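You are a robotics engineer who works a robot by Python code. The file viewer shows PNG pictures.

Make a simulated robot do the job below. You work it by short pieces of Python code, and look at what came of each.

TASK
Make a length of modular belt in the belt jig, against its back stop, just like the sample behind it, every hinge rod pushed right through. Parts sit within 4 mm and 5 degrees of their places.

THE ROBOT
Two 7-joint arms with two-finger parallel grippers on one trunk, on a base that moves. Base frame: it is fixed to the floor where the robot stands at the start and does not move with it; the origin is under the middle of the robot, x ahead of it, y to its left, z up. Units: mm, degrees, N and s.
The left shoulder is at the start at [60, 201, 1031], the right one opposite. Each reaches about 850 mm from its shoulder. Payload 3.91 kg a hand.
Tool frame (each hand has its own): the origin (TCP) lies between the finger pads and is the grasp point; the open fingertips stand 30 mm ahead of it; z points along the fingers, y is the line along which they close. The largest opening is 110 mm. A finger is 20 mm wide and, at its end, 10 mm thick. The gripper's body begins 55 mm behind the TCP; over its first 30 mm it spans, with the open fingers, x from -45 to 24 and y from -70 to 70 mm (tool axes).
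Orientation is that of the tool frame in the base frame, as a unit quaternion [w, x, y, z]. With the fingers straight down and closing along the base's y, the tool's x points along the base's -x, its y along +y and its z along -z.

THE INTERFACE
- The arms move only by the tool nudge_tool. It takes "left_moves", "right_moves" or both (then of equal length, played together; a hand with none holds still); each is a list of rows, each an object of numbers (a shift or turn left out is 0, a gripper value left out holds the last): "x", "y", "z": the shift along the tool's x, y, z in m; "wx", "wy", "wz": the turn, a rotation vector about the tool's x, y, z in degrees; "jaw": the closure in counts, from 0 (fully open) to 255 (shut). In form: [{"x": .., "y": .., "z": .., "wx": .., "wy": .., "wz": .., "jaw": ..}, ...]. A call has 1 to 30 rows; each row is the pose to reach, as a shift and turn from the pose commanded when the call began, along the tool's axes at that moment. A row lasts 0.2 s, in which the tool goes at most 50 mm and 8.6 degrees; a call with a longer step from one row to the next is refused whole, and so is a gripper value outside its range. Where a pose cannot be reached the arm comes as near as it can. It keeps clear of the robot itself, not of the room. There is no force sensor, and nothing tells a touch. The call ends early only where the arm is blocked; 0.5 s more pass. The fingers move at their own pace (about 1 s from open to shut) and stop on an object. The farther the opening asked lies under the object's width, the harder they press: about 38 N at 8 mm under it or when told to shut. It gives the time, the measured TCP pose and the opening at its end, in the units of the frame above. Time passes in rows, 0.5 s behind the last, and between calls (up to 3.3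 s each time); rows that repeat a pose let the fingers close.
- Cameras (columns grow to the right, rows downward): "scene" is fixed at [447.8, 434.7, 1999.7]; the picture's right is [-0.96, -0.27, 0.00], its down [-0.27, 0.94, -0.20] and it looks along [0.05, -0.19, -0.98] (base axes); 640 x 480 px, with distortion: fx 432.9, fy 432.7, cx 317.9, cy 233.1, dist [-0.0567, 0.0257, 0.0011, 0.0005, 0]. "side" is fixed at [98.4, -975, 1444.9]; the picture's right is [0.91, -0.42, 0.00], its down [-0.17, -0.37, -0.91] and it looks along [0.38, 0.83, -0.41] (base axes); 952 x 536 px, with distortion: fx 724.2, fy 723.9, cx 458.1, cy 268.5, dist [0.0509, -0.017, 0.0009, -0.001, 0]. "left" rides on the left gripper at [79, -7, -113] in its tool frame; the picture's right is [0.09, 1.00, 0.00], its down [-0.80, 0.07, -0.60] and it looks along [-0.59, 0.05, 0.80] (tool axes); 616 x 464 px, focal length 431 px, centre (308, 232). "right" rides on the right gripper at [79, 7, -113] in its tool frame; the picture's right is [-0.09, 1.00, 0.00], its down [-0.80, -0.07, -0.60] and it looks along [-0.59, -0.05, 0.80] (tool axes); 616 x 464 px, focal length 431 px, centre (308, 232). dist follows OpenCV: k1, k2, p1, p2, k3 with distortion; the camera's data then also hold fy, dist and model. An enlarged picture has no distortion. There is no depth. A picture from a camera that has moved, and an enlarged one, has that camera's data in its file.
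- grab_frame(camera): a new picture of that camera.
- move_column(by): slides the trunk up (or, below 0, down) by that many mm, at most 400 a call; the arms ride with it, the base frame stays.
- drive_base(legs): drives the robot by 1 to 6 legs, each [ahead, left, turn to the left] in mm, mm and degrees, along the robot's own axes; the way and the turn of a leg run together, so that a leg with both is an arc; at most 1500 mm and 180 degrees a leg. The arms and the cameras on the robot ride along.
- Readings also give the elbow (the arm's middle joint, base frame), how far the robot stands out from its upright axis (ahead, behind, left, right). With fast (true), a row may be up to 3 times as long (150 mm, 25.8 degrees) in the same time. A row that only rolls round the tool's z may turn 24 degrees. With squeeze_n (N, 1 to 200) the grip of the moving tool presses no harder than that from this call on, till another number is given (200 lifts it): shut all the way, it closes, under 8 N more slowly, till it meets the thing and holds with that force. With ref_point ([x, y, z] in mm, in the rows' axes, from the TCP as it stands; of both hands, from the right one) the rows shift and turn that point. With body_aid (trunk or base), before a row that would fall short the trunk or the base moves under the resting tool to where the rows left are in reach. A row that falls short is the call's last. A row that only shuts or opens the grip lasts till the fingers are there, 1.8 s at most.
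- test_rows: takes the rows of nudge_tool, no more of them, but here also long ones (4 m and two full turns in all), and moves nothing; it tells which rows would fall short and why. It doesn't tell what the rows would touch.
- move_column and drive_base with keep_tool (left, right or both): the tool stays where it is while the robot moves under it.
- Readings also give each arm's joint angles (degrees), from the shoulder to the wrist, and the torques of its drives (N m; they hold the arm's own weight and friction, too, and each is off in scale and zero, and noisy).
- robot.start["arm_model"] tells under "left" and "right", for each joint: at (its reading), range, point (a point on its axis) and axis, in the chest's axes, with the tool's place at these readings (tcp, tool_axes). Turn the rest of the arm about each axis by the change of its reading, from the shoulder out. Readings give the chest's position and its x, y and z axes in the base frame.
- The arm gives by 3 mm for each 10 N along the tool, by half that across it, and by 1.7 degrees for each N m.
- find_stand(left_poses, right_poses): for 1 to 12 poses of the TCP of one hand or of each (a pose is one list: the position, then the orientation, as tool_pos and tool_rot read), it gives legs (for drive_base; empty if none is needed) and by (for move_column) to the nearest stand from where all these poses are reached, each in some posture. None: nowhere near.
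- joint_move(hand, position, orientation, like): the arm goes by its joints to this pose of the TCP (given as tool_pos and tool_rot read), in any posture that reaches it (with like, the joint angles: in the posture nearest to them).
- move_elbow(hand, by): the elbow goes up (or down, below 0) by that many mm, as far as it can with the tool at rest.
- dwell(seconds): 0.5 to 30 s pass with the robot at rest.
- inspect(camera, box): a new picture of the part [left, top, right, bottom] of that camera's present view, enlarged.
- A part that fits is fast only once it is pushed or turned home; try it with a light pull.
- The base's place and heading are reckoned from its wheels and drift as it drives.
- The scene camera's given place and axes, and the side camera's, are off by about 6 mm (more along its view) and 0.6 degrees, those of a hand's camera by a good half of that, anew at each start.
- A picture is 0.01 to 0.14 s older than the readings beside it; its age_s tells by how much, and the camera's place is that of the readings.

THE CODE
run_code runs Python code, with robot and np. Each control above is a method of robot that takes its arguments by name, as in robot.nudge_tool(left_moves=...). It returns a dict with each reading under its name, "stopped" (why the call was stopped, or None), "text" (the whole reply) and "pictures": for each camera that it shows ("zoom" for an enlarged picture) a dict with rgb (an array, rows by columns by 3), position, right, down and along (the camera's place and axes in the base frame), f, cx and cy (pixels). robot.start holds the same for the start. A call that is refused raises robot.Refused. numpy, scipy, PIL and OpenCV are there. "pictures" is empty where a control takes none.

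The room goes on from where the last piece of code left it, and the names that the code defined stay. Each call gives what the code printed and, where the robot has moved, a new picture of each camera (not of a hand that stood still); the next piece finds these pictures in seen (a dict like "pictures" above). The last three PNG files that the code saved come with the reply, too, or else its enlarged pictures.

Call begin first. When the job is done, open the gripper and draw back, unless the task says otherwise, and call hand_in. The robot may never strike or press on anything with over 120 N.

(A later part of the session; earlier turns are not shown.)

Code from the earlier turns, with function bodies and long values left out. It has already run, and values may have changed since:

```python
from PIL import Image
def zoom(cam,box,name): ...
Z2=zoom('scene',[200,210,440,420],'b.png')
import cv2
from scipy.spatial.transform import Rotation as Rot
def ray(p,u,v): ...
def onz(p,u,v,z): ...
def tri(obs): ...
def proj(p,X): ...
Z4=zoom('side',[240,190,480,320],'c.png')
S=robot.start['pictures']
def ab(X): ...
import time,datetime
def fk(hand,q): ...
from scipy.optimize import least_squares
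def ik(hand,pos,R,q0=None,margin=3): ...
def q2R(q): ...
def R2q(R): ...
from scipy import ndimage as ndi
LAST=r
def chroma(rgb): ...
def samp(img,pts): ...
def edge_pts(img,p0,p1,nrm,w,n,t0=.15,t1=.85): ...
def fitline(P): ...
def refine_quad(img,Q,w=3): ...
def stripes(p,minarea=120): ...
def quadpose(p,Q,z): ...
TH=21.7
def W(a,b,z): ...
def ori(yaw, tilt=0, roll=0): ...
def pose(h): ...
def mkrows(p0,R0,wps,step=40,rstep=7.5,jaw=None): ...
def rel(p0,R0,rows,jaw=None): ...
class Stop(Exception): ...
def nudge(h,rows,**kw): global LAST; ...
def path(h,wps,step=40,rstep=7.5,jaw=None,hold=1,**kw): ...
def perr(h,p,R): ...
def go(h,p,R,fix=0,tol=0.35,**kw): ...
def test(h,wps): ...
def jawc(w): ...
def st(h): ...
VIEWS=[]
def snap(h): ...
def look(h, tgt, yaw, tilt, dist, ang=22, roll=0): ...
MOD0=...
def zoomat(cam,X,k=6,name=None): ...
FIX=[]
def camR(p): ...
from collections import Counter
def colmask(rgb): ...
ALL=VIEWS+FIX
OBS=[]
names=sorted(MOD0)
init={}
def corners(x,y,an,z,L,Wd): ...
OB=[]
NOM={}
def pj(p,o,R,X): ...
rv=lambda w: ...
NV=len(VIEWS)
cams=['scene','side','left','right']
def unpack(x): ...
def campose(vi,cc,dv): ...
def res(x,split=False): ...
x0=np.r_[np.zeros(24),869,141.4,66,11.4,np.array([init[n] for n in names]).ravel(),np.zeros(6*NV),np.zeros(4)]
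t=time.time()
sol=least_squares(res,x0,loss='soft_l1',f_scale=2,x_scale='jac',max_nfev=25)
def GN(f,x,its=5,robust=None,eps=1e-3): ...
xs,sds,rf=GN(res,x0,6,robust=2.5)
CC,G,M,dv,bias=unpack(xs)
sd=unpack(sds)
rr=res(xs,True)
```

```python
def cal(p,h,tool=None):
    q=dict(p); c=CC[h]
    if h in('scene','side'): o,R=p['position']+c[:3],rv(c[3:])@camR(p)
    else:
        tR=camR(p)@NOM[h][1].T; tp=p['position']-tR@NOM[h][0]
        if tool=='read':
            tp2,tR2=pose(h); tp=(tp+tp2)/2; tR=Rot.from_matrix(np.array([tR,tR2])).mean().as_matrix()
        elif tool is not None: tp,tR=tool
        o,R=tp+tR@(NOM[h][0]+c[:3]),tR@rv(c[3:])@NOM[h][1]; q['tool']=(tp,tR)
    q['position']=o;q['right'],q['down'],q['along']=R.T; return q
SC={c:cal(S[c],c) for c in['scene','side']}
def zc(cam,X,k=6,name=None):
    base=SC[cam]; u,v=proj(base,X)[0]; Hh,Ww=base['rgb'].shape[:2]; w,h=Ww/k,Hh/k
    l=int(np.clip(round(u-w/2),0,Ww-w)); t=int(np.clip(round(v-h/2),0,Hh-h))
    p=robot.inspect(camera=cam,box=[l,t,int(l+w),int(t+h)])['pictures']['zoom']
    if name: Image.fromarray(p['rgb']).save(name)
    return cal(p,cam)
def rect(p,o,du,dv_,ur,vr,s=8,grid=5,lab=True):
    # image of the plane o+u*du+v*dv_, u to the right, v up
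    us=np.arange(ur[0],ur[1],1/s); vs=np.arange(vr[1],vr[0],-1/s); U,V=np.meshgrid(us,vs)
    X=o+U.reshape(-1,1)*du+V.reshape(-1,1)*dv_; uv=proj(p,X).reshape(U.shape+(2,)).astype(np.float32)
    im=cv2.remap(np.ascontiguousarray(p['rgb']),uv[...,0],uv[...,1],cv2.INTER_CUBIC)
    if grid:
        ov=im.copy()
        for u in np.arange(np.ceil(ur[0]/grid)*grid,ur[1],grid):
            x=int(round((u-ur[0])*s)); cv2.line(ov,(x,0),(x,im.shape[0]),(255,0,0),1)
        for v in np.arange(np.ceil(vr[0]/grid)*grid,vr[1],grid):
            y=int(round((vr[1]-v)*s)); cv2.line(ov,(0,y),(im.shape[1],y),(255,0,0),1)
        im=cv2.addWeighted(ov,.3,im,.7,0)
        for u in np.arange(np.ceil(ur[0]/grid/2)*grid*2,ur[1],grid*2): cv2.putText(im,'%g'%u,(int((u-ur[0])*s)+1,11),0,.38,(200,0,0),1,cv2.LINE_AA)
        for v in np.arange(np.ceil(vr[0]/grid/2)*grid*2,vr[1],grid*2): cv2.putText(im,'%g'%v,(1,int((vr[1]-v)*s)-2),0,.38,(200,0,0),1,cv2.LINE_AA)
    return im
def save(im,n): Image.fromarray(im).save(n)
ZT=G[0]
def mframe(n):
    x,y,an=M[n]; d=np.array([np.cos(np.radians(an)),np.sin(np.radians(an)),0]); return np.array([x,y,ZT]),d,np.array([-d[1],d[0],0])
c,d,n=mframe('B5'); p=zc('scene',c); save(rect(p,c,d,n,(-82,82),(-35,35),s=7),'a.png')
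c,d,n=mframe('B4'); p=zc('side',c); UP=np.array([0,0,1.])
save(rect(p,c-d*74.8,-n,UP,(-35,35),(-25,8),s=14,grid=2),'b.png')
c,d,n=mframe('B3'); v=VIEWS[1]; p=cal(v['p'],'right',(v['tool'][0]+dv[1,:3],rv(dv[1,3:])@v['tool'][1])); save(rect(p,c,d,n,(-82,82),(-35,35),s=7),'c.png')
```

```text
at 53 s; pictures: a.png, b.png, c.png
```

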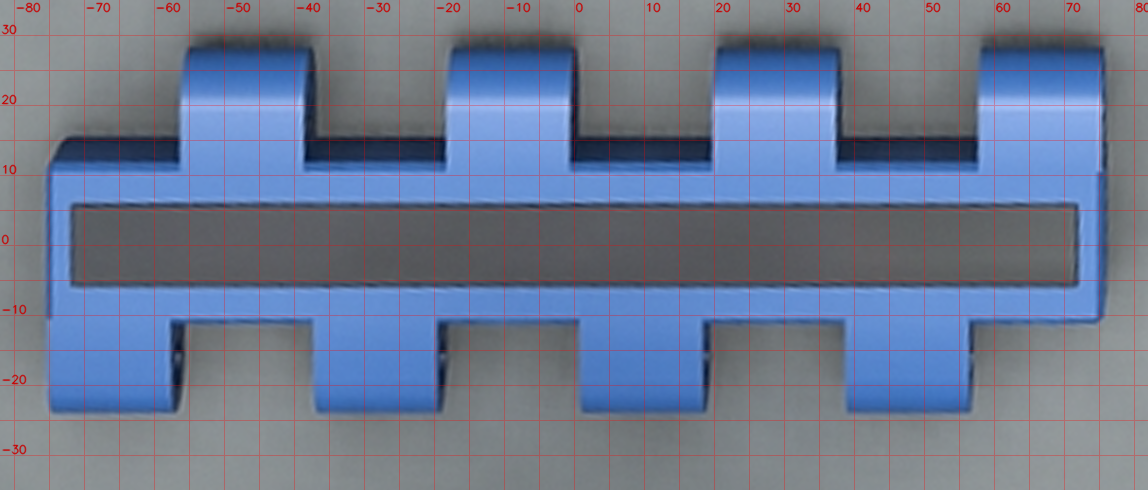

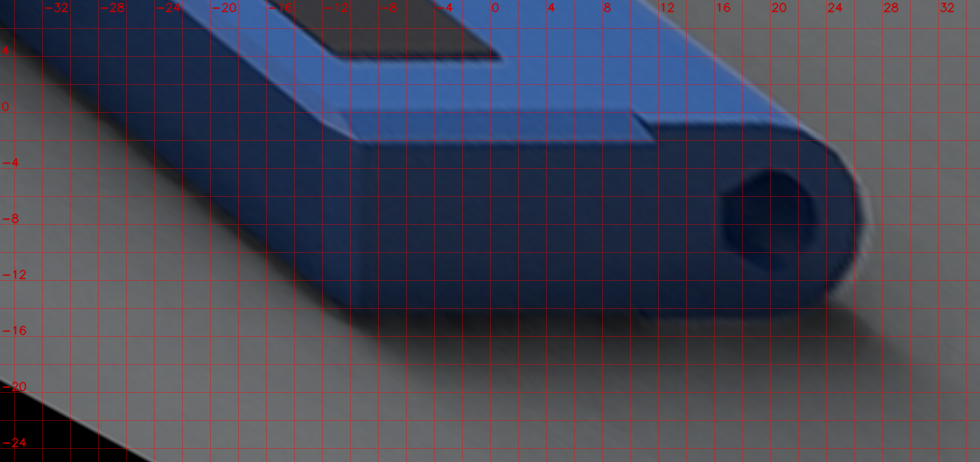

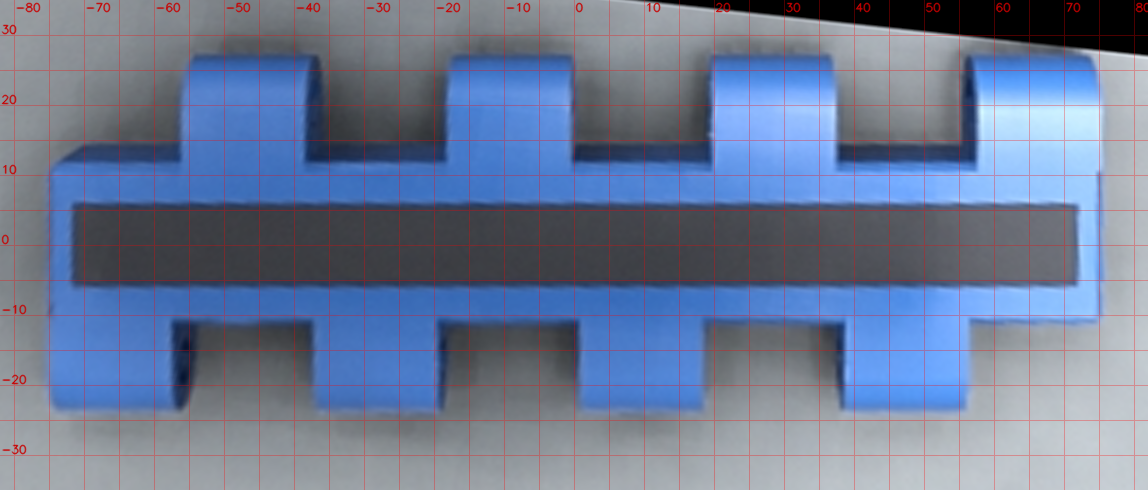

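```python
def hsnap(h,box=None):
    p=robot.grab_frame(camera=h)['pictures'][h] if box is None else robot.inspect(camera=h,box=box)['pictures']['zoom']
    return cal(p,h,'read')
c2=lambda p,h:cal(p,h)
for nm,(u,v,u2,v2) in dict(peg1=(207,53,821,206),peg7=(402,32,468,343),fence=(487,234,56,225),corner=(196,266,562,68),stop=(180,53,870,178)).items():
    X,e=tri([(cal(Z2,'scene'),u,v),(cal(Z4,'side'),u2,v2)]); print(nm,X,e)
TH=22.9; th=np.radians(TH); e1=np.array([np.cos(th),np.sin(th),0]); e2=np.array([-np.sin(th),np.cos(th),0])
JS=[zc('scene',W(a,b,897)) for a,b in [(640,60),(640,200),(470,60),(470,200)]]
JD=zc('side',W(660,10,897),name='c.png')
p,R=look('right',W(680,120,897),0,10,300); print(ab(p))
print(go('right',p,R,hold=3)); JR=hsnap('right')
# a to the up, b to the left
save(rect(JR,W(0,0,897),-e2,e1,(-260,20),(600,750),s=4.2,grid=10),'a.png')
im=np.maximum(rect(JS[0],W(0,0,897),-e2,e1,(-260,20),(600,750),s=4.2,grid=10),0); im2=rect(JS[1],W(0,0,897),-e2,e1,(-260,20),(600,750),s=4.2,grid=10); im[:,:550]=im2[:,:550]; save(im,'b.png')
```

```text
peg1 [633.42 278.12 896.72] [0.25 0.25]
peg7 [423.45 188.72 896.09] [0.1 0.1]
fence [270.48 384.25 903.25] [0.14 0.14]
corner [569.91 511.28 902.59] [0.38 0.38]
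stop [663.27 287.78 903.57] [0.9 0.9]
[ 618.45  120.   1053.85]
(array([0.93, 0.16, 0.55]), array([-0.14, -0.1 ,  0.13]))
at 56 s; pictures: scene, right, side, c.png, a.png, b.png
```

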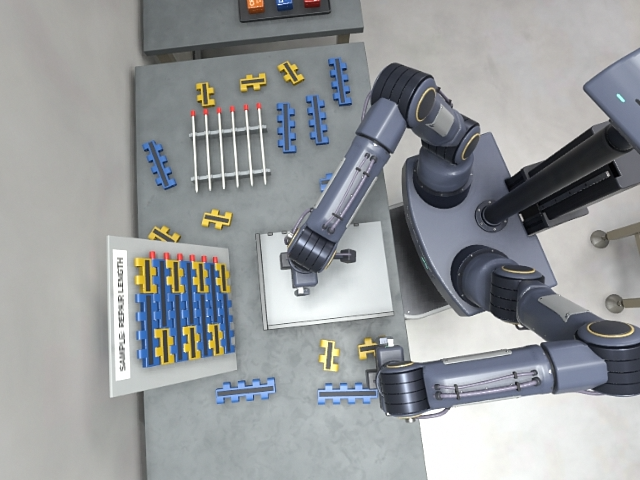

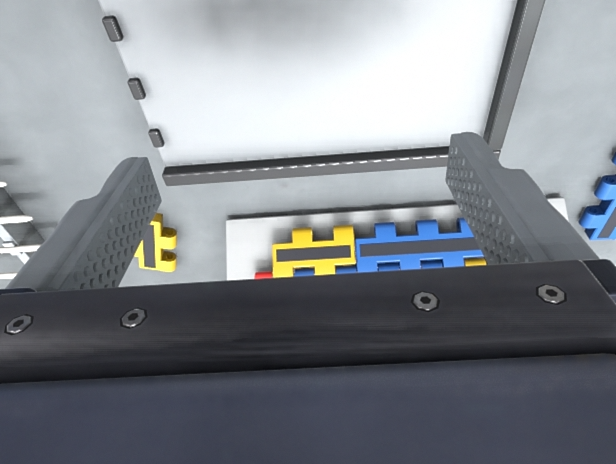

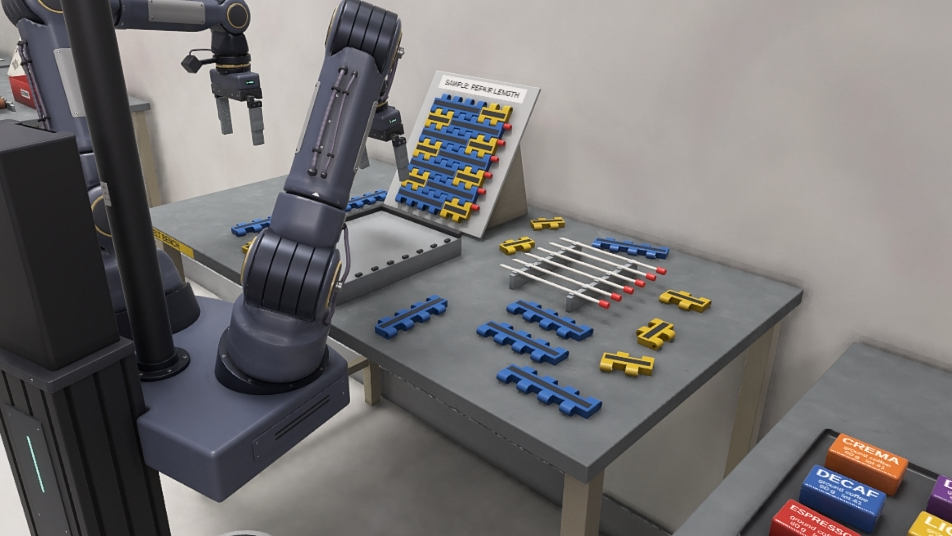

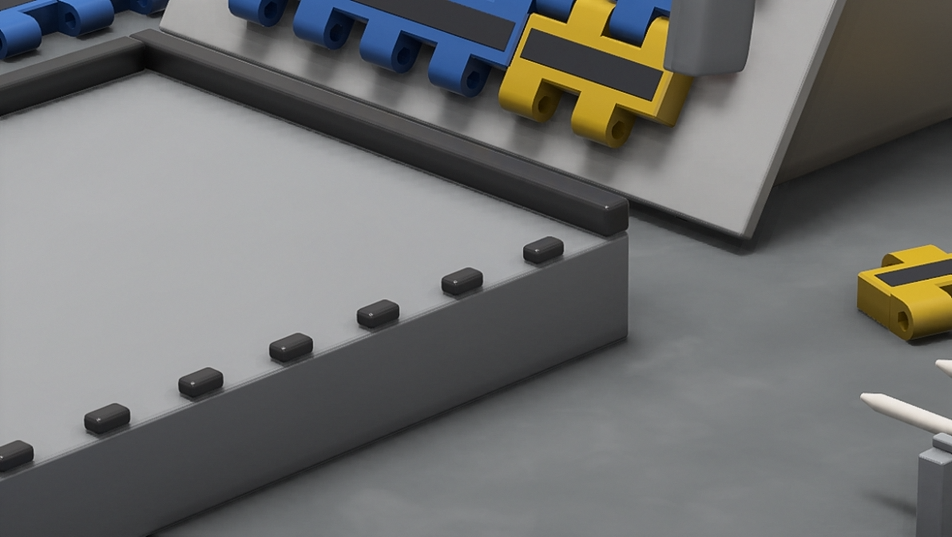

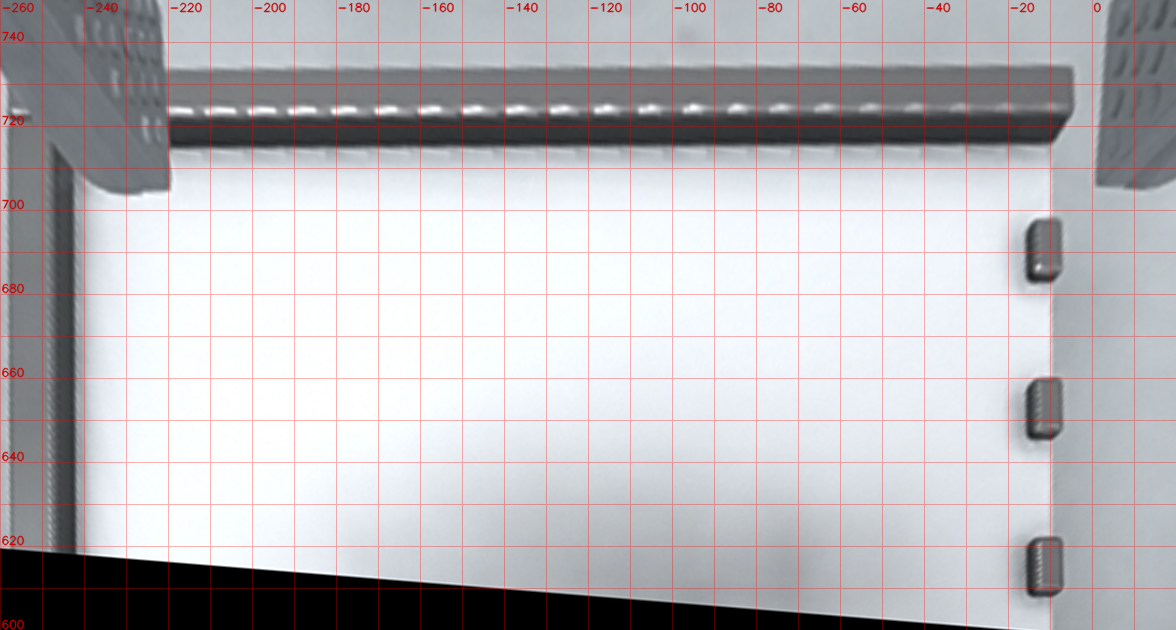

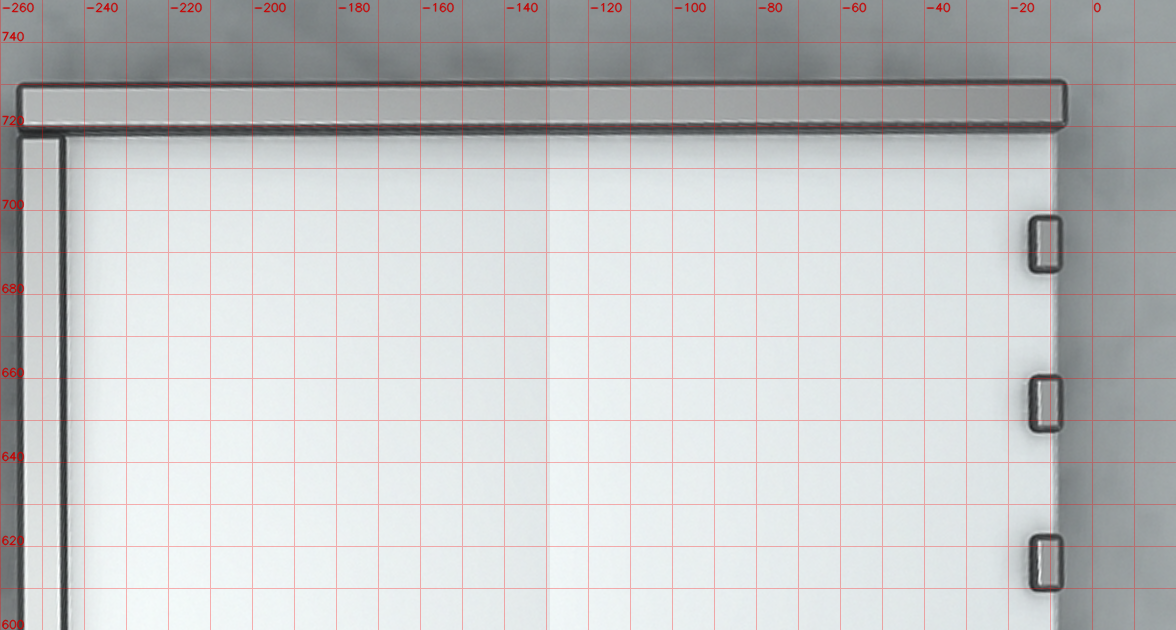

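```python
def prof(p,o,dline,dn,l0,l1,s0,s1,ds=0.1):
    ls=np.arange(l0,l1,0.5); ss=np.arange(s0,s1,ds)
    X=o+ls[:,None,None]*dline+ss[None,:,None]*dn; uv=proj(p,X.reshape(-1,3)).reshape(len(ls),len(ss),2)
    g=p['rgb'].astype(np.float32).mean(2); return ss,samp(g,uv).mean(0)
def edge(p,o,dline,dn,l0,l1,s0,s1,sign):
    ss,v=prof(p,o,dline,dn,l0,l1,s0,s1); g=sign*ndi.gaussian_filter1d(v,2,order=1,mode='nearest'); k=np.argmax(g); return round(ss[k],2)
for z in (890,891,892):
    o=W(0,0,z); print('z',z)
    print(' stop scene',[edge(JS[0],o,e2,e1,b,b+20,712,724,-1) for b in(20,70)],[edge(JS[1],o,e2,e1,b,b+20,712,724,-1) for b in(150,210)],'hand',[edge(JR,o,e2,e1,b,b+20,712,724,-1) for b in(20,70,150,200)],'side',[edge(JD,o,e2,e1,b,b+20,710,730,-1) for b in(20,70,150,210)])
    print(' fence scene',[edge(JS[3],o,e1,e2,a,a+20,238,250,-1) for a in(410,500)],[edge(JS[1],o,e1,e2,a,a+20,238,250,-1) for a in(600,690)],'hand',[edge(JR,o,e1,e2,a,a+20,238,250,-1) for a in(630,690)],'side',[edge(JD,o,e1,e2,a,a+20,235,255,-1) for a in(660,690)])
    print(' pegs scene',[edge(JS[0] if i<4 else JS[2],o,e1,e2,692-38*i-3,692-38*i+3,11,20,1) for i in range(7)],'hand',[edge(JR,o,e1,e2,692-38*i-3,692-38*i+3,11,20,1) for i in range(3)])
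save(rect(JD,W(0,6,0),e1,UP,(600,740),(845,910),s=8,grid=5),'a.png')
p=zc('side',W(700,-380,885)); save(p['rgb'],'b.png'); RS=p
p=zc('scene',W(760,-260,885),k=4); save(rect(p,W(0,0,882),-e2,e1,(110,400),(670,910),s=4,grid=10),'c.png'); RT=p
```

```text
z 890
 stop scene [np.float64(719.1), np.float64(718.9)] [np.float64(718.7), np.float64(718.5)] hand [np.float64(720.8), np.float64(720.5), np.float64(720.2), np.float64(720.0)] side [np.float64(720.4), np.float64(720.2), np.float64(719.9), np.float64(719.7)]
 fence scene [np.float64(243.5), np.float64(243.8)] [np.float64(244.0), np.float64(244.3)] hand [np.float64(245.1), np.float64(245.5)] side [np.float64(248.4), np.float64(248.6)]
 pegs scene [np.float64(13.9), np.float64(13.8), np.float64(13.7), np.float64(13.6), np.float64(13.4), np.float64(13.3), np.float64(13.1)] hand [np.float64(12.8), np.float64(12.8), np.float64(12.7)]
z 891
 stop scene [np.float64(719.0), np.float64(718.8)] [np.float64(718.6), np.float64(718.4)] hand [np.float64(720.0), np.float64(719.8), np.float64(719.5), np.float64(719.2)] side [np.float64(718.6), np.float64(718.4), np.float64(718.1), np.float64(717.9)]
 fence scene [np.float64(243.5), np.float64(243.8)] [np.float64(244.0), np.float64(244.3)] hand [np.float64(244.7), np.float64(245.0)] side [np.float64(246.3), np.float64(246.5)]
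 pegs scene [np.float64(14.1), np.float64(14.0), np.float64(13.9), np.float64(13.8), np.float64(13.6), np.float64(13.5), np.float64(13.3)] hand [np.float64(13.3), np.float64(13.2), np.float64(13.1)]
z 892
 stop scene [np.float64(718.8), np.float64(718.7)] [np.float64(718.5), np.float64(718.3)] hand [np.float64(719.3), np.float64(719.0), np.float64(718.7), np.float64(718.5)] side [np.float64(716.8), np.float64(716.7), np.float64(716.4), np.float64(716.1)]
 fence scene [np.float64(243.5), np.float64(243.8)] [np.float64(244.0), np.float64(244.3)] hand [np.float64(244.3), np.float64(244.6)] side [np.float64(244.1), np.float64(244.3)]
 pegs scene [np.float64(14.3), np.float64(14.2), np.float64(14.1), np.float64(14.0), np.float64(13.8), np.float64(13.7), np.float64(13.5)] hand [np.float64(13.8), np.float64(13.7), np.float64(13.6)]
at 56 s; pictures: a.png, b.png, c.png
```

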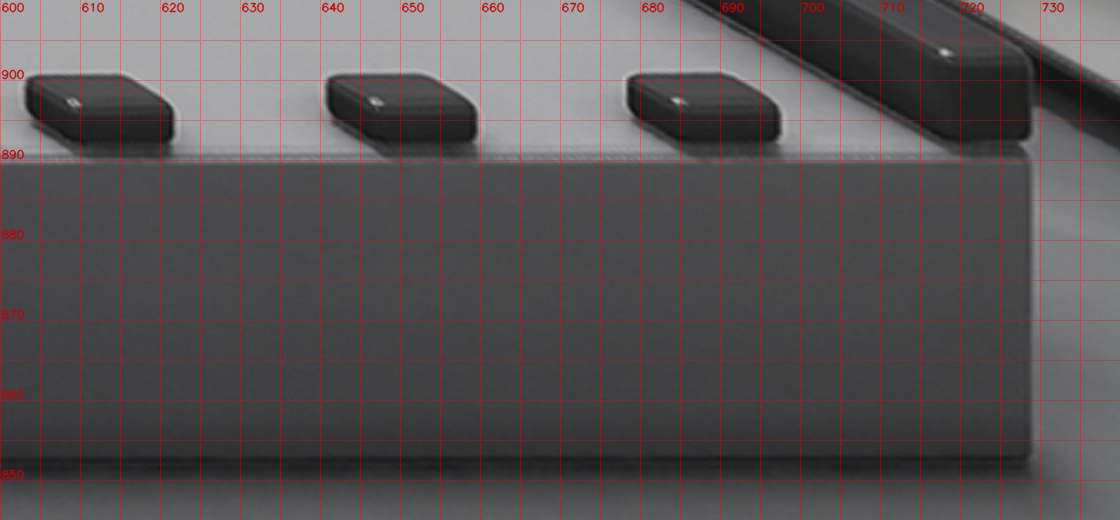

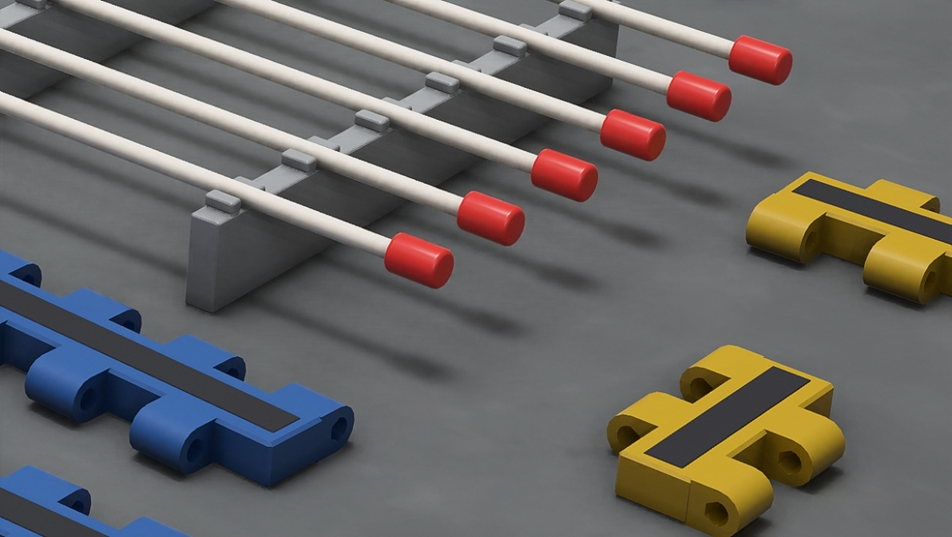

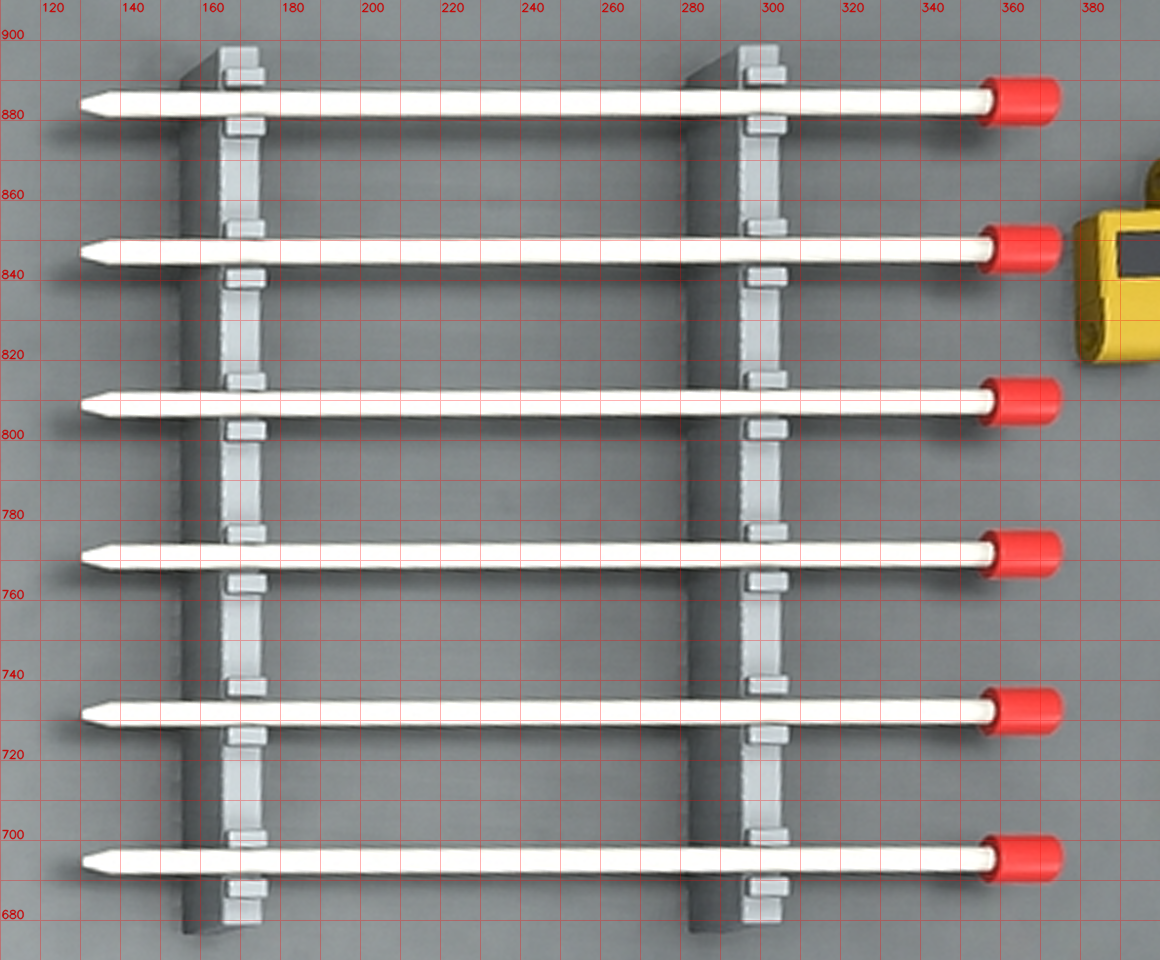

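```python
TH=23.08; th=np.radians(TH); e1=np.array([np.cos(th),np.sin(th),0]); e2=np.array([-np.sin(th),np.cos(th),0])
ZTAB=ZT-14.1; ZJ=891.0
POS={n:np.r_[ab(np.r_[M[n][:2],0])[:2],M[n][2]-TH] for n in names}   # a,b,angle of long axis
print(POS)
def maxes(an): d=e1*np.cos(np.radians(an))+e2*np.sin(np.radians(an)); return d,np.cross(UP,d)
def medges(col):
    L=(143.72 if col=='B' else 67.66)/2; w=5.83; E=[]   # point, outward (to colour) normal, group
    for u in np.arange(-L+2,L-1.9,2.0): E+= [((u,w),(0,1),0),((u,-w),(0,-1),0)]
    for v in np.linspace(-4.2,4.2,12): E+= [((L,v),(1,0),1),((-L,v),(-1,0),2)]
    return np.array([e[0] for e in E]),np.array([e[1] for e in E],float),np.array([e[2] for e in E])
def fitmod(p,col,g,z,ws=(3,1.5,1.2),freez=False):
    ch=chroma(p['rgb'])*(1 if col=='B' else -1); P,N,Gp=medges(col); g=np.array(g,float); Hh,Ww=ch.shape
    for w in ws:
        d,n=maxes(g[2]); X=W(g[0],g[1],z)+P[:,:1]*d+P[:,1:]*n; Nn=N[:,:1]*d+N[:,1:]*n
        s=np.arange(-w-1,w+1.01,0.1); uv=proj(p,(X[:,None]+s[None,:,None]*Nn[:,None]).reshape(-1,3)).reshape(len(X),len(s),2)
        ins=(uv[...,0]>1).all(1)&(uv[...,0]<Ww-2).all(1)&(uv[...,1]>1).all(1)&(uv[...,1]<Hh-2).all(1)
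        pr=samp(ch,uv); gr=ndi.gaussian_filter1d(pr,2.5,axis=1,order=1,mode='nearest'); off=np.full(len(X),np.nan)
        for i in range(len(X)):
            k=10+np.argmax(gr[i,10:-10]); a_,b_=k-7,k+8
            if ins[i] and pr[i,k+10]-pr[i,k-10]>25 and pr[i,k-10]<0.5*pr[i,k+10] and 10<k<len(s)-11:
                ww=np.clip(gr[i,a_:b_]-0.5*gr[i,k],0,None); off[i]=s[a_:b_]@ww/ww.sum()
        ok=~np.isnan(off)
        if ok.sum()<10: return None
        A=np.c_[N,N[:,1]*P[:,0]-N[:,0]*P[:,1]][ok]; y=off[ok]; wt=np.ones(len(y))
        for it in range(8):
            x=np.linalg.solve((A*wt[:,None]).T@A+np.diag([1e-3,1e-3,1]),(A*wt[:,None]).T@y); e=y-A@x; wt=1/(1+(e/0.3)**2)
        dd=ab(d*x[0]+n*x[1]); g=g+np.array([dd[0],dd[1],np.degrees(x[2])])
    inl=np.abs(e)<0.5; cnt=[int((inl&(Gp[ok]==k)).sum()) for k in range(3)]
    return g,cnt,round(float(np.sqrt(np.mean(e[inl]**2))),2)
def grasp(col,g,z0,tilt=15,du=None,dz=0,flip=False,low=1.8):
    # g=(a,b,yaw of the forward direction); z0 = surface under the module
    f,lf=maxes(g[2]); du=(-9.5 if col=='B' else 9.5) if du is None else du; t=np.radians(tilt)
    T=W(g[0],g[1],z0+dz+low+10*np.sin(t))-lf*du+f*(-13.2-10*np.cos(t))
    R=ori(g[2],tilt) if not flip else ori(g[2]+180,-tilt)
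    return T-R[:,2]*30,R
def tf(h,X,tool): return tool[1].T@(X-tool[0])
p=hsnap('right',[400,100,520,190]); tp,tR=p['tool']; save(rect(p,tp+tR[:,1]*55,tR[:,0],tR[:,2],(-20,20),(5,40),s=14,grid=2.5),'a.png')
p=hsnap('right',[90,120,210,210]); tp,tR=p['tool']; save(rect(p,tp-tR[:,1]*55,tR[:,0],tR[:,2],(-20,20),(5,40),s=14,grid=2.5),'b.png')
g=POS['B3']; gp,gR=grasp('B',(g[0],g[1],g[2]-90),ZTAB)
print(go('right',gp+UP*150,gR,jaw=jawc(66))); print(go('right',gp+UP*35,gR,hold=3)); st('right')
p=hsnap('right'); print(g,fitmod(p,'B',g,ZT))
```

```text
{'B1': array([ 993.36, -234.08,  107.81]), 'B2': array([ 623.12, -303.46,   86.52]), 'B3': array([ 532.41, -318.08,   89.82]), 'B4': array([ 453.47, -431.53,   90.28]), 'B5': array([ 469.91, -127.23,    0.57]), 'B6': array([794.28, 400.57,  -0.22]), 'B7': array([536.65, 434.24,  -5.24]), 'Y1': array([ 849.93, -435.06,   91.48]), 'Y2': array([ 707.13, -458.59,   -0.36]), 'Y3': array([ 594.1 , -475.3 ,  113.72]), 'Y4': array([837.32, -56.1 , -17.64]), 'Y5': array([985.63, -22.9 , 142.88]), 'Y6': array([572.44, 335.49,  77.97]), 'Y7': array([458.71, 327.93,   1.66])}
(array([-0.61, -0.96, -0.51]), array([ 0.14, -0.09,  0.02]))
(array([-0.17,  1.35,  0.29]), array([ 0.01, -0.  ,  0.01]))
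right abz [ 501.65 -307.14  919.5 ] w 66.5 q [4.1, -1.0, -34.3, 128.4, -19.1, 27.6, -13.7] elbow [ 241.82 -276.1  1350.1 ] chest z 1030.7
[ 532.41 -318.08   89.82] (array([ 531.93, -318.02,   89.95]), [105, 12, 12], 0.1)
at 61 s; pictures: scene, right, side, a.png, b.png
```

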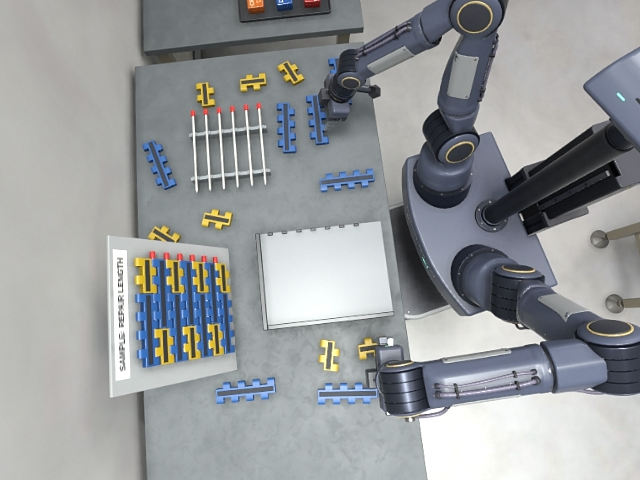

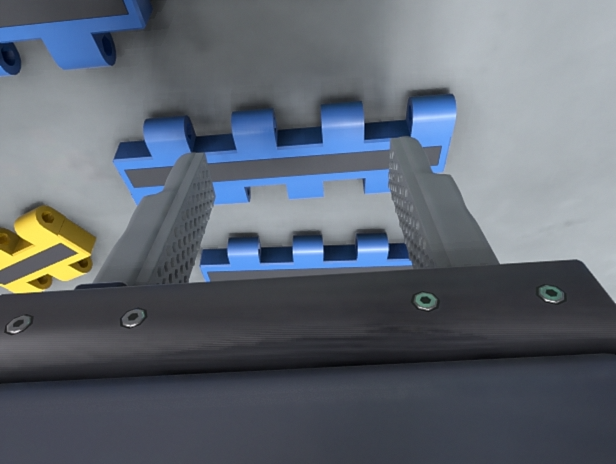

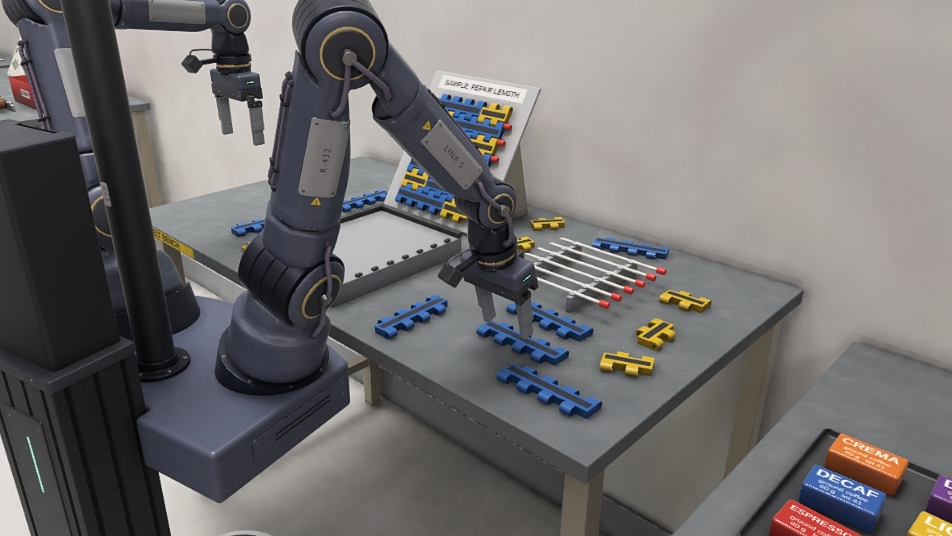

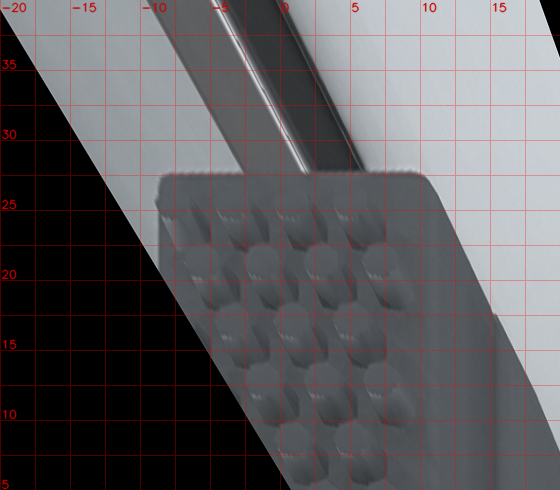

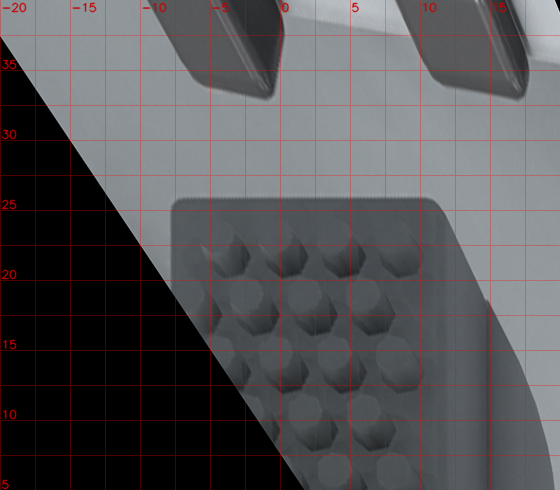

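```python
def reading(h): return np.array(LAST[h+'_tool_pos'],float),q2R(LAST[h+'_tool_rot'])
EST={h:[*reading(h),0.36,0.08**2] for h in('left','right')}
def pose(h): return EST[h][0].copy(),EST[h][1].copy()
def upd(h,p,R,sp=0.6,sr=0.08):
    E=EST[h]; inn=p-E[0]
    if np.linalg.norm(inn)>3.3*np.sqrt(E[2]+sp*sp)+0.3: E[2]=max(E[2],inn@inn/3)
    k=E[2]/(E[2]+sp*sp); E[0]=E[0]+k*inn; E[2]*=1-k
    w=Rot.from_matrix(R@E[1].T).as_rotvec()
    if np.degrees(np.linalg.norm(w))>3.3*np.sqrt(E[3]+sr*sr): E[3]=max(E[3],np.degrees(np.linalg.norm(w))**2/3)
    k=E[3]/(E[3]+sr*sr); E[1]=Rot.from_rotvec(w*k).as_matrix()@E[1]; E[3]*=1-k
def path(h,wps,step=40,rstep=7.5,jaw=None,hold=1,**kw):
    p0,R0=pose(h); rows=mkrows(p0,R0,wps,step,rstep); rows+=[rows[-1]]*hold
    dist=np.linalg.norm(rows[-1][0]-p0); ang=np.degrees(np.linalg.norm(Rot.from_matrix(rows[-1][1]@R0.T).as_rotvec()))
    try:
        while rows:
            ch=rows[:22] if len(rows)>24 else rows; rows=rows[len(ch):]
            nudge(h,rel(p0,R0,ch,jaw),**kw); p0,R0=ch[-1]
    except Stop:
        EST[h]=[*reading(h),0.36,0.08**2]; raise
    E=EST[h]; E[0],E[1]=p0.copy(),R0.copy(); E[2]+=min(0.12+0.005*dist+0.01*ang,1.2)**2; E[3]+=min(0.04+0.001*dist+0.003*ang,0.25)**2
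    upd(h,*reading(h)); E[4:]=[]
    return perr(h,*wps[-1])
CAMSEEN={}
def hsnap(h,box=None):
    p=robot.grab_frame(camera=h)['pictures'][h] if box is None else robot.inspect(camera=h,box=box)['pictures']['zoom']
    key=tuple(np.round(p['position'],1))
    if CAMSEEN.get(h)!=key:
        CAMSEEN[h]=key; tR=camR(p)@NOM[h][1].T; upd(h,p['position']-tR@NOM[h][0],tR)
    return cal(p,h,pose(h))
def grip(h,w,n=1,**kw):
    j=jawc(w); r=nudge(h,[dict(jaw=j)]*n,**kw); upd(h,*reading(h),0.9,0.12); return r[h+'_gripper_width']
p=hsnap('right'); g=fitmod(p,'B',POS['B3'],ZT); print(g); g=g[0]
gp,gR=grasp('B',(g[0],g[1],g[2]-90),ZTAB)
print(go('right',gp+UP*15,gR,step=15,hold=2)); p=hsnap('right'); g=fitmod(p,'B',POS['B3'],ZT); print(g); g=g[0]
gp,gR=grasp('B',(g[0],g[1],g[2]-90),ZTAB)
print(go('right',gp,gR,step=6,hold=2)); p=hsnap('right'); print(fitmod(p,'B',POS['B3'],ZT)); st('right')
zc('side',gp,name='a.png'); save(hsnap('right',[60,100,540,300])['rgb'],'b.png')
```

```text
(array([ 531.93, -318.02,   89.94]), [105, 12, 12], 0.12)
(array([-0.18, -0.19, -0.59]), array([ 0.01,  0.  , -0.11]))
(array([ 532.53, -318.69,   89.95]), [83, 0, 12], 0.08)
(array([ 0.18, -0.06, -0.5 ]), array([-0.35, -0.09,  0.29]))
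(array([ 531.78, -318.42,   89.81]), [83, 0, 12], 0.08)
right abz [ 502.21 -309.1   883.73] w 66.5 q [8.1, 6.7, -34.7, 129.8, -10.2, 18.3, -23.5] elbow [ 284.46 -267.09 1345.2 ] chest z 1030.7
at 63 s; pictures: scene, right, side, a.png, b.png
```

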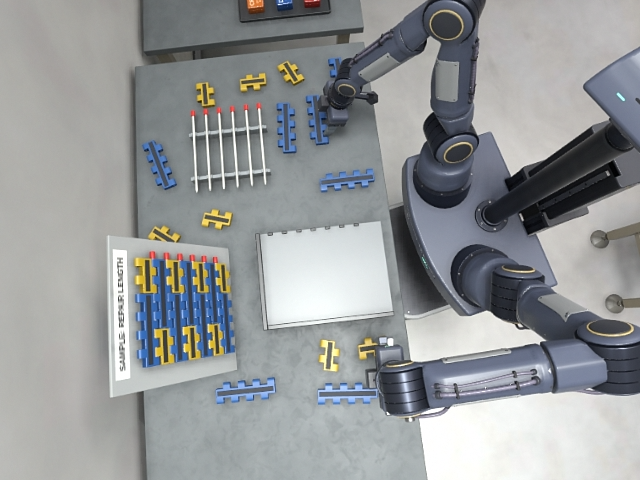

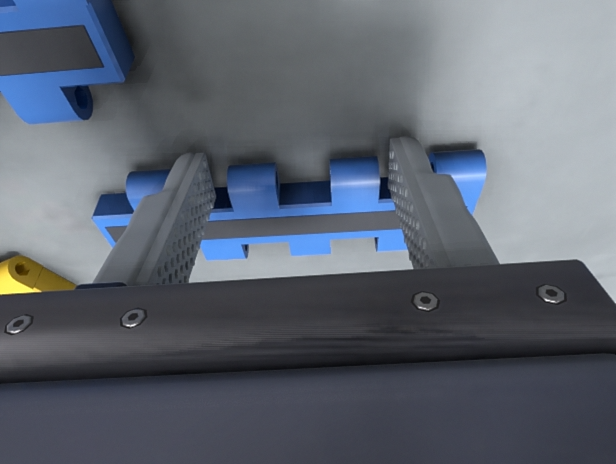

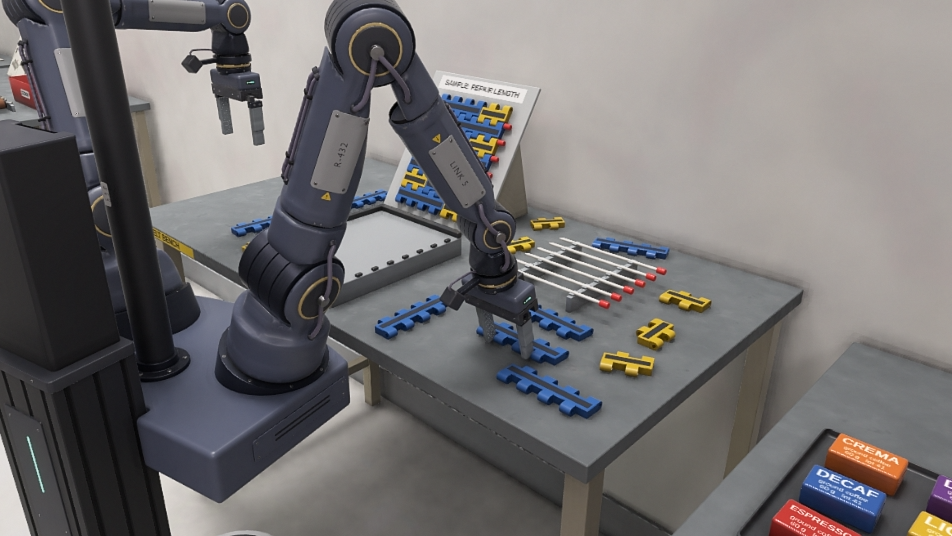

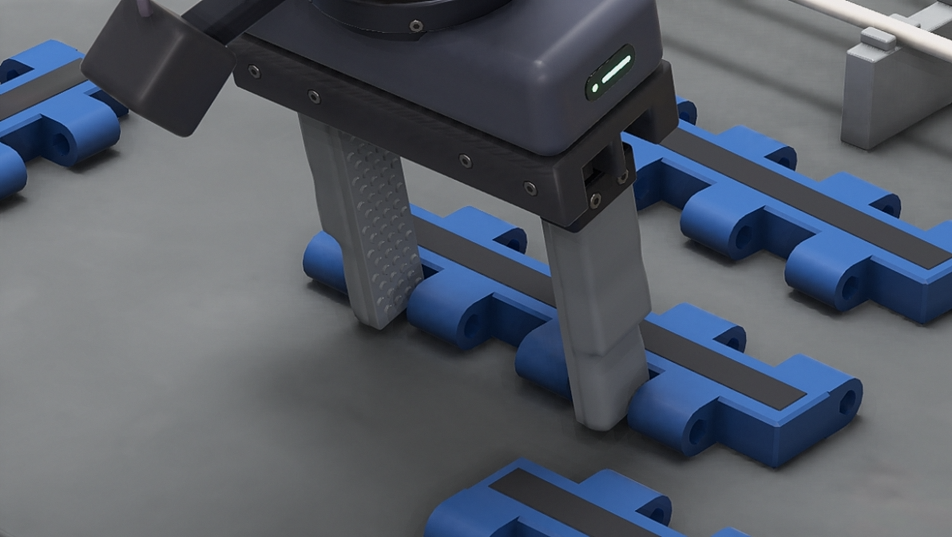

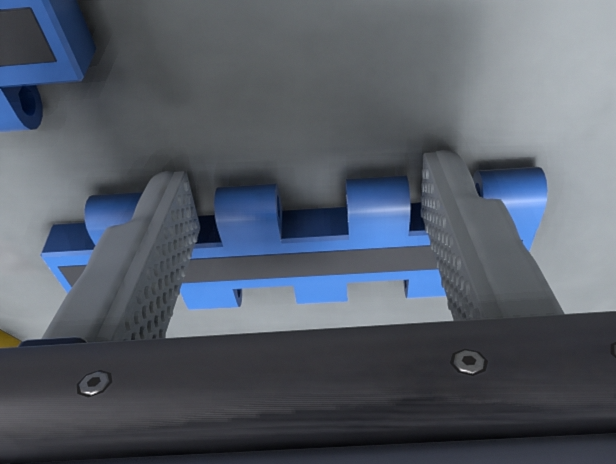

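```python
print(grip('right',45,2)); p=hsnap('right'); f0=fitmod(p,'B',POS['B3'],ZT); print(f0); T0=pose('right')
print(go('right',T0[0]+UP*25,T0[1],step=10,hold=2)); p=hsnap('right'); T1=pose('right'); dz=T1[0][2]-T0[0][2]; print(ab(T1[0]-T0[0]),fitmod(p,'B',f0[0],ZT+dz)); st('right')
ps=zc('side',gp,name='a.png'); print(fitmod(ps,'B',f0[0],ZT+dz)); ps=zc('scene',gp,name='b.png'); print(fitmod(ps,'B',f0[0],ZT+dz))
```

```text
55.0
(array([ 531.54, -319.33,   90.23]), [81, 12, 12], 0.1)
(array([-0.22, -0.18, -0.11]), array([-0.  ,  0.02,  0.02]))
[-0.14 -0.09 24.97] (array([ 531.39, -319.4 ,   90.23]), [81, 12, 12], 0.13)
right abz [ 502.2  -309.27  908.72] w 55.0 q [4.4, 1.5, -35.6, 128.7, -17.1, 24.7, -16.5] elbow [ 257.4  -271.43 1348.6 ] chest z 1030.7
(array([ 530.87, -320.54,   90.16]), [94, 0, 12], 0.17)
(array([ 531.86, -319.32,   90.28]), [125, 12, 12], 0.09)
at 66 s; pictures: scene, right, side, a.png, b.png
```

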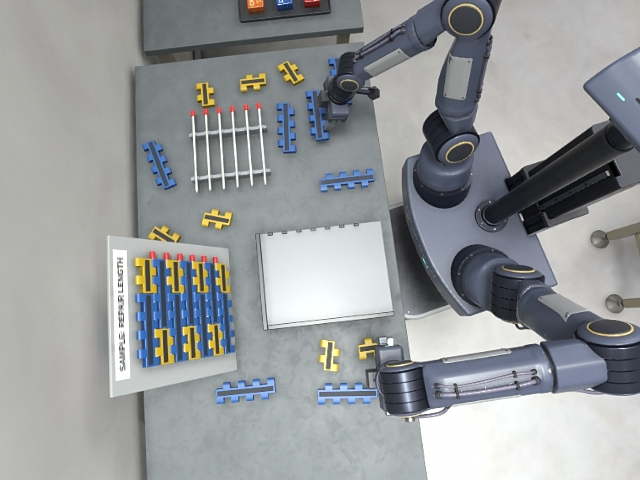

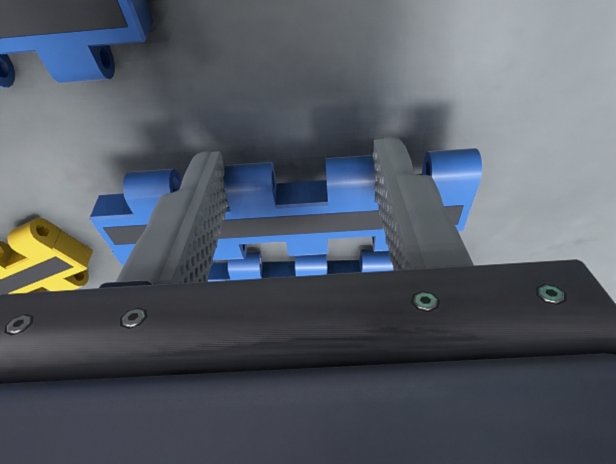

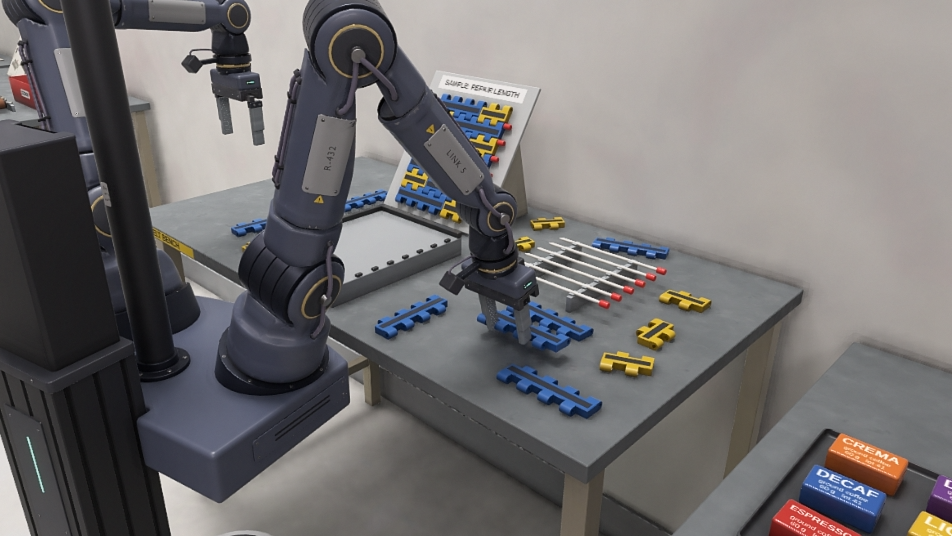

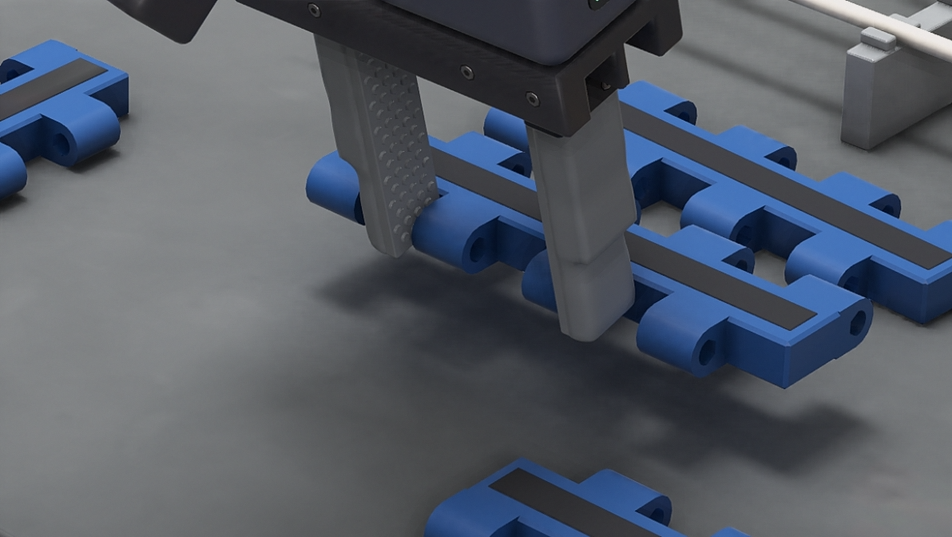

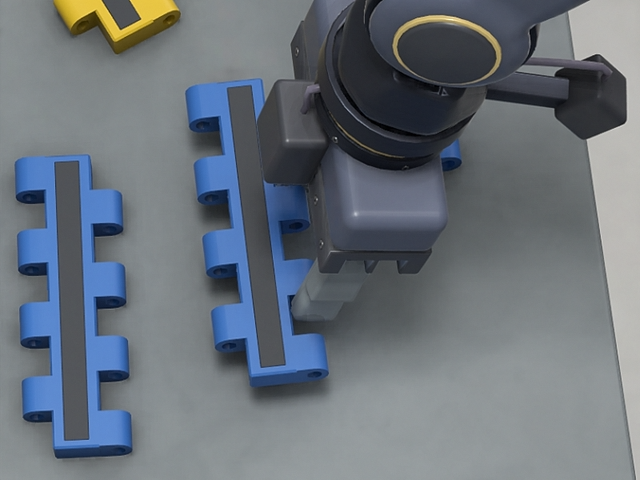

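```python
HELD={}
def sethold(h,g,z,tool):
    d,n=maxes(g[2]); c=W(g[0],g[1],z); tp,tR=tool
    if n@(c-(tp+tR[:,2]*30))<0: d,n=-d,-n
    HELD[h]=(tR.T@(c-tp),tR.T@np.array([d,n,UP]).T)
def toolfor(h,a,b,z,yaw=0):
    f,lf=maxes(yaw); Rm=np.array([-lf,f,UP]).T; c,A=HELD[h]; R=Rm@A.T; return W(a,b,z)-R@c,R
def heldpose(h):
    tp,tR=pose(h); c,A=HELD[h]; X=ab(tp+tR@c); n=ab(tR@A[:,1]); return X,np.degrees(np.arctan2(n[1],n[0]))
ZM=ZJ+14.1
def rowa(k): return 693.0-38*(k-1)
def slotb(k,col): return {('B',1):165,('Y',1):51,('B',0):89,('Y',0):203}[(col,k%2)]
sethold('right',f0[0],ZT,T0)
tp,tR=toolfor('right',rowa(1)-15,161,ZM+5)
p0,R0=pose('right')
print(path('right',[(p0+UP*75,R0),(tp+UP*55,tR)])); print(go('right',tp+UP*15,tR,step=20)); print(go('right',tp,tR,step=8,hold=2)); st('right')
def meas(h,col,show=True):
    X,yw=heldpose(h); g=(X[0],X[1],yw+90); out={}
    for cam in(h,'scene','side'):
        p=hsnap(h) if cam==h else zc(cam,W(*X),name={'scene':'a.png','side':'b.png'}[cam] if show else None)
        X,yw=heldpose(h); out[cam]=fitmod(p,col,g,X[2]); out['p'+cam]=p
    print('pred',X,round(yw+90,2),*['\n  %s %s'%(c,out[c]) for c in(h,'scene','side')]); return out
o=meas('right','B')
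```

```text
(array([ 0.44, -1.08,  1.69]), array([0.19, 0.19, 0.19]))
(array([-0.14, -0.35,  0.31]), array([ 0.14, -0.24, -0.39]))
(array([ 0.22, -0.1 , -0.98]), array([-0.06,  0.02,  0.09]))
right abz [649.07 171.17 927.93] w 55.0 q [-31.7, 52.3, -1.0, 77.5, -33.7, 54.3, 61.6] elbow [ 432.55  -50.94 1273.5 ] chest z 1030.1
pred [678.5  160.75 909.38] 90.1 
  right (array([678.54, 160.71,  90.16]), [81, 12, 12], 0.13) 
  scene (array([679.07, 161.38,  90.15]), [107, 12, 12], 0.1) 
  side (array([679.41, 161.58,  90.16]), [91, 0, 12], 0.2)
at 72 s; pictures: scene, right, side, a.png, b.png
```

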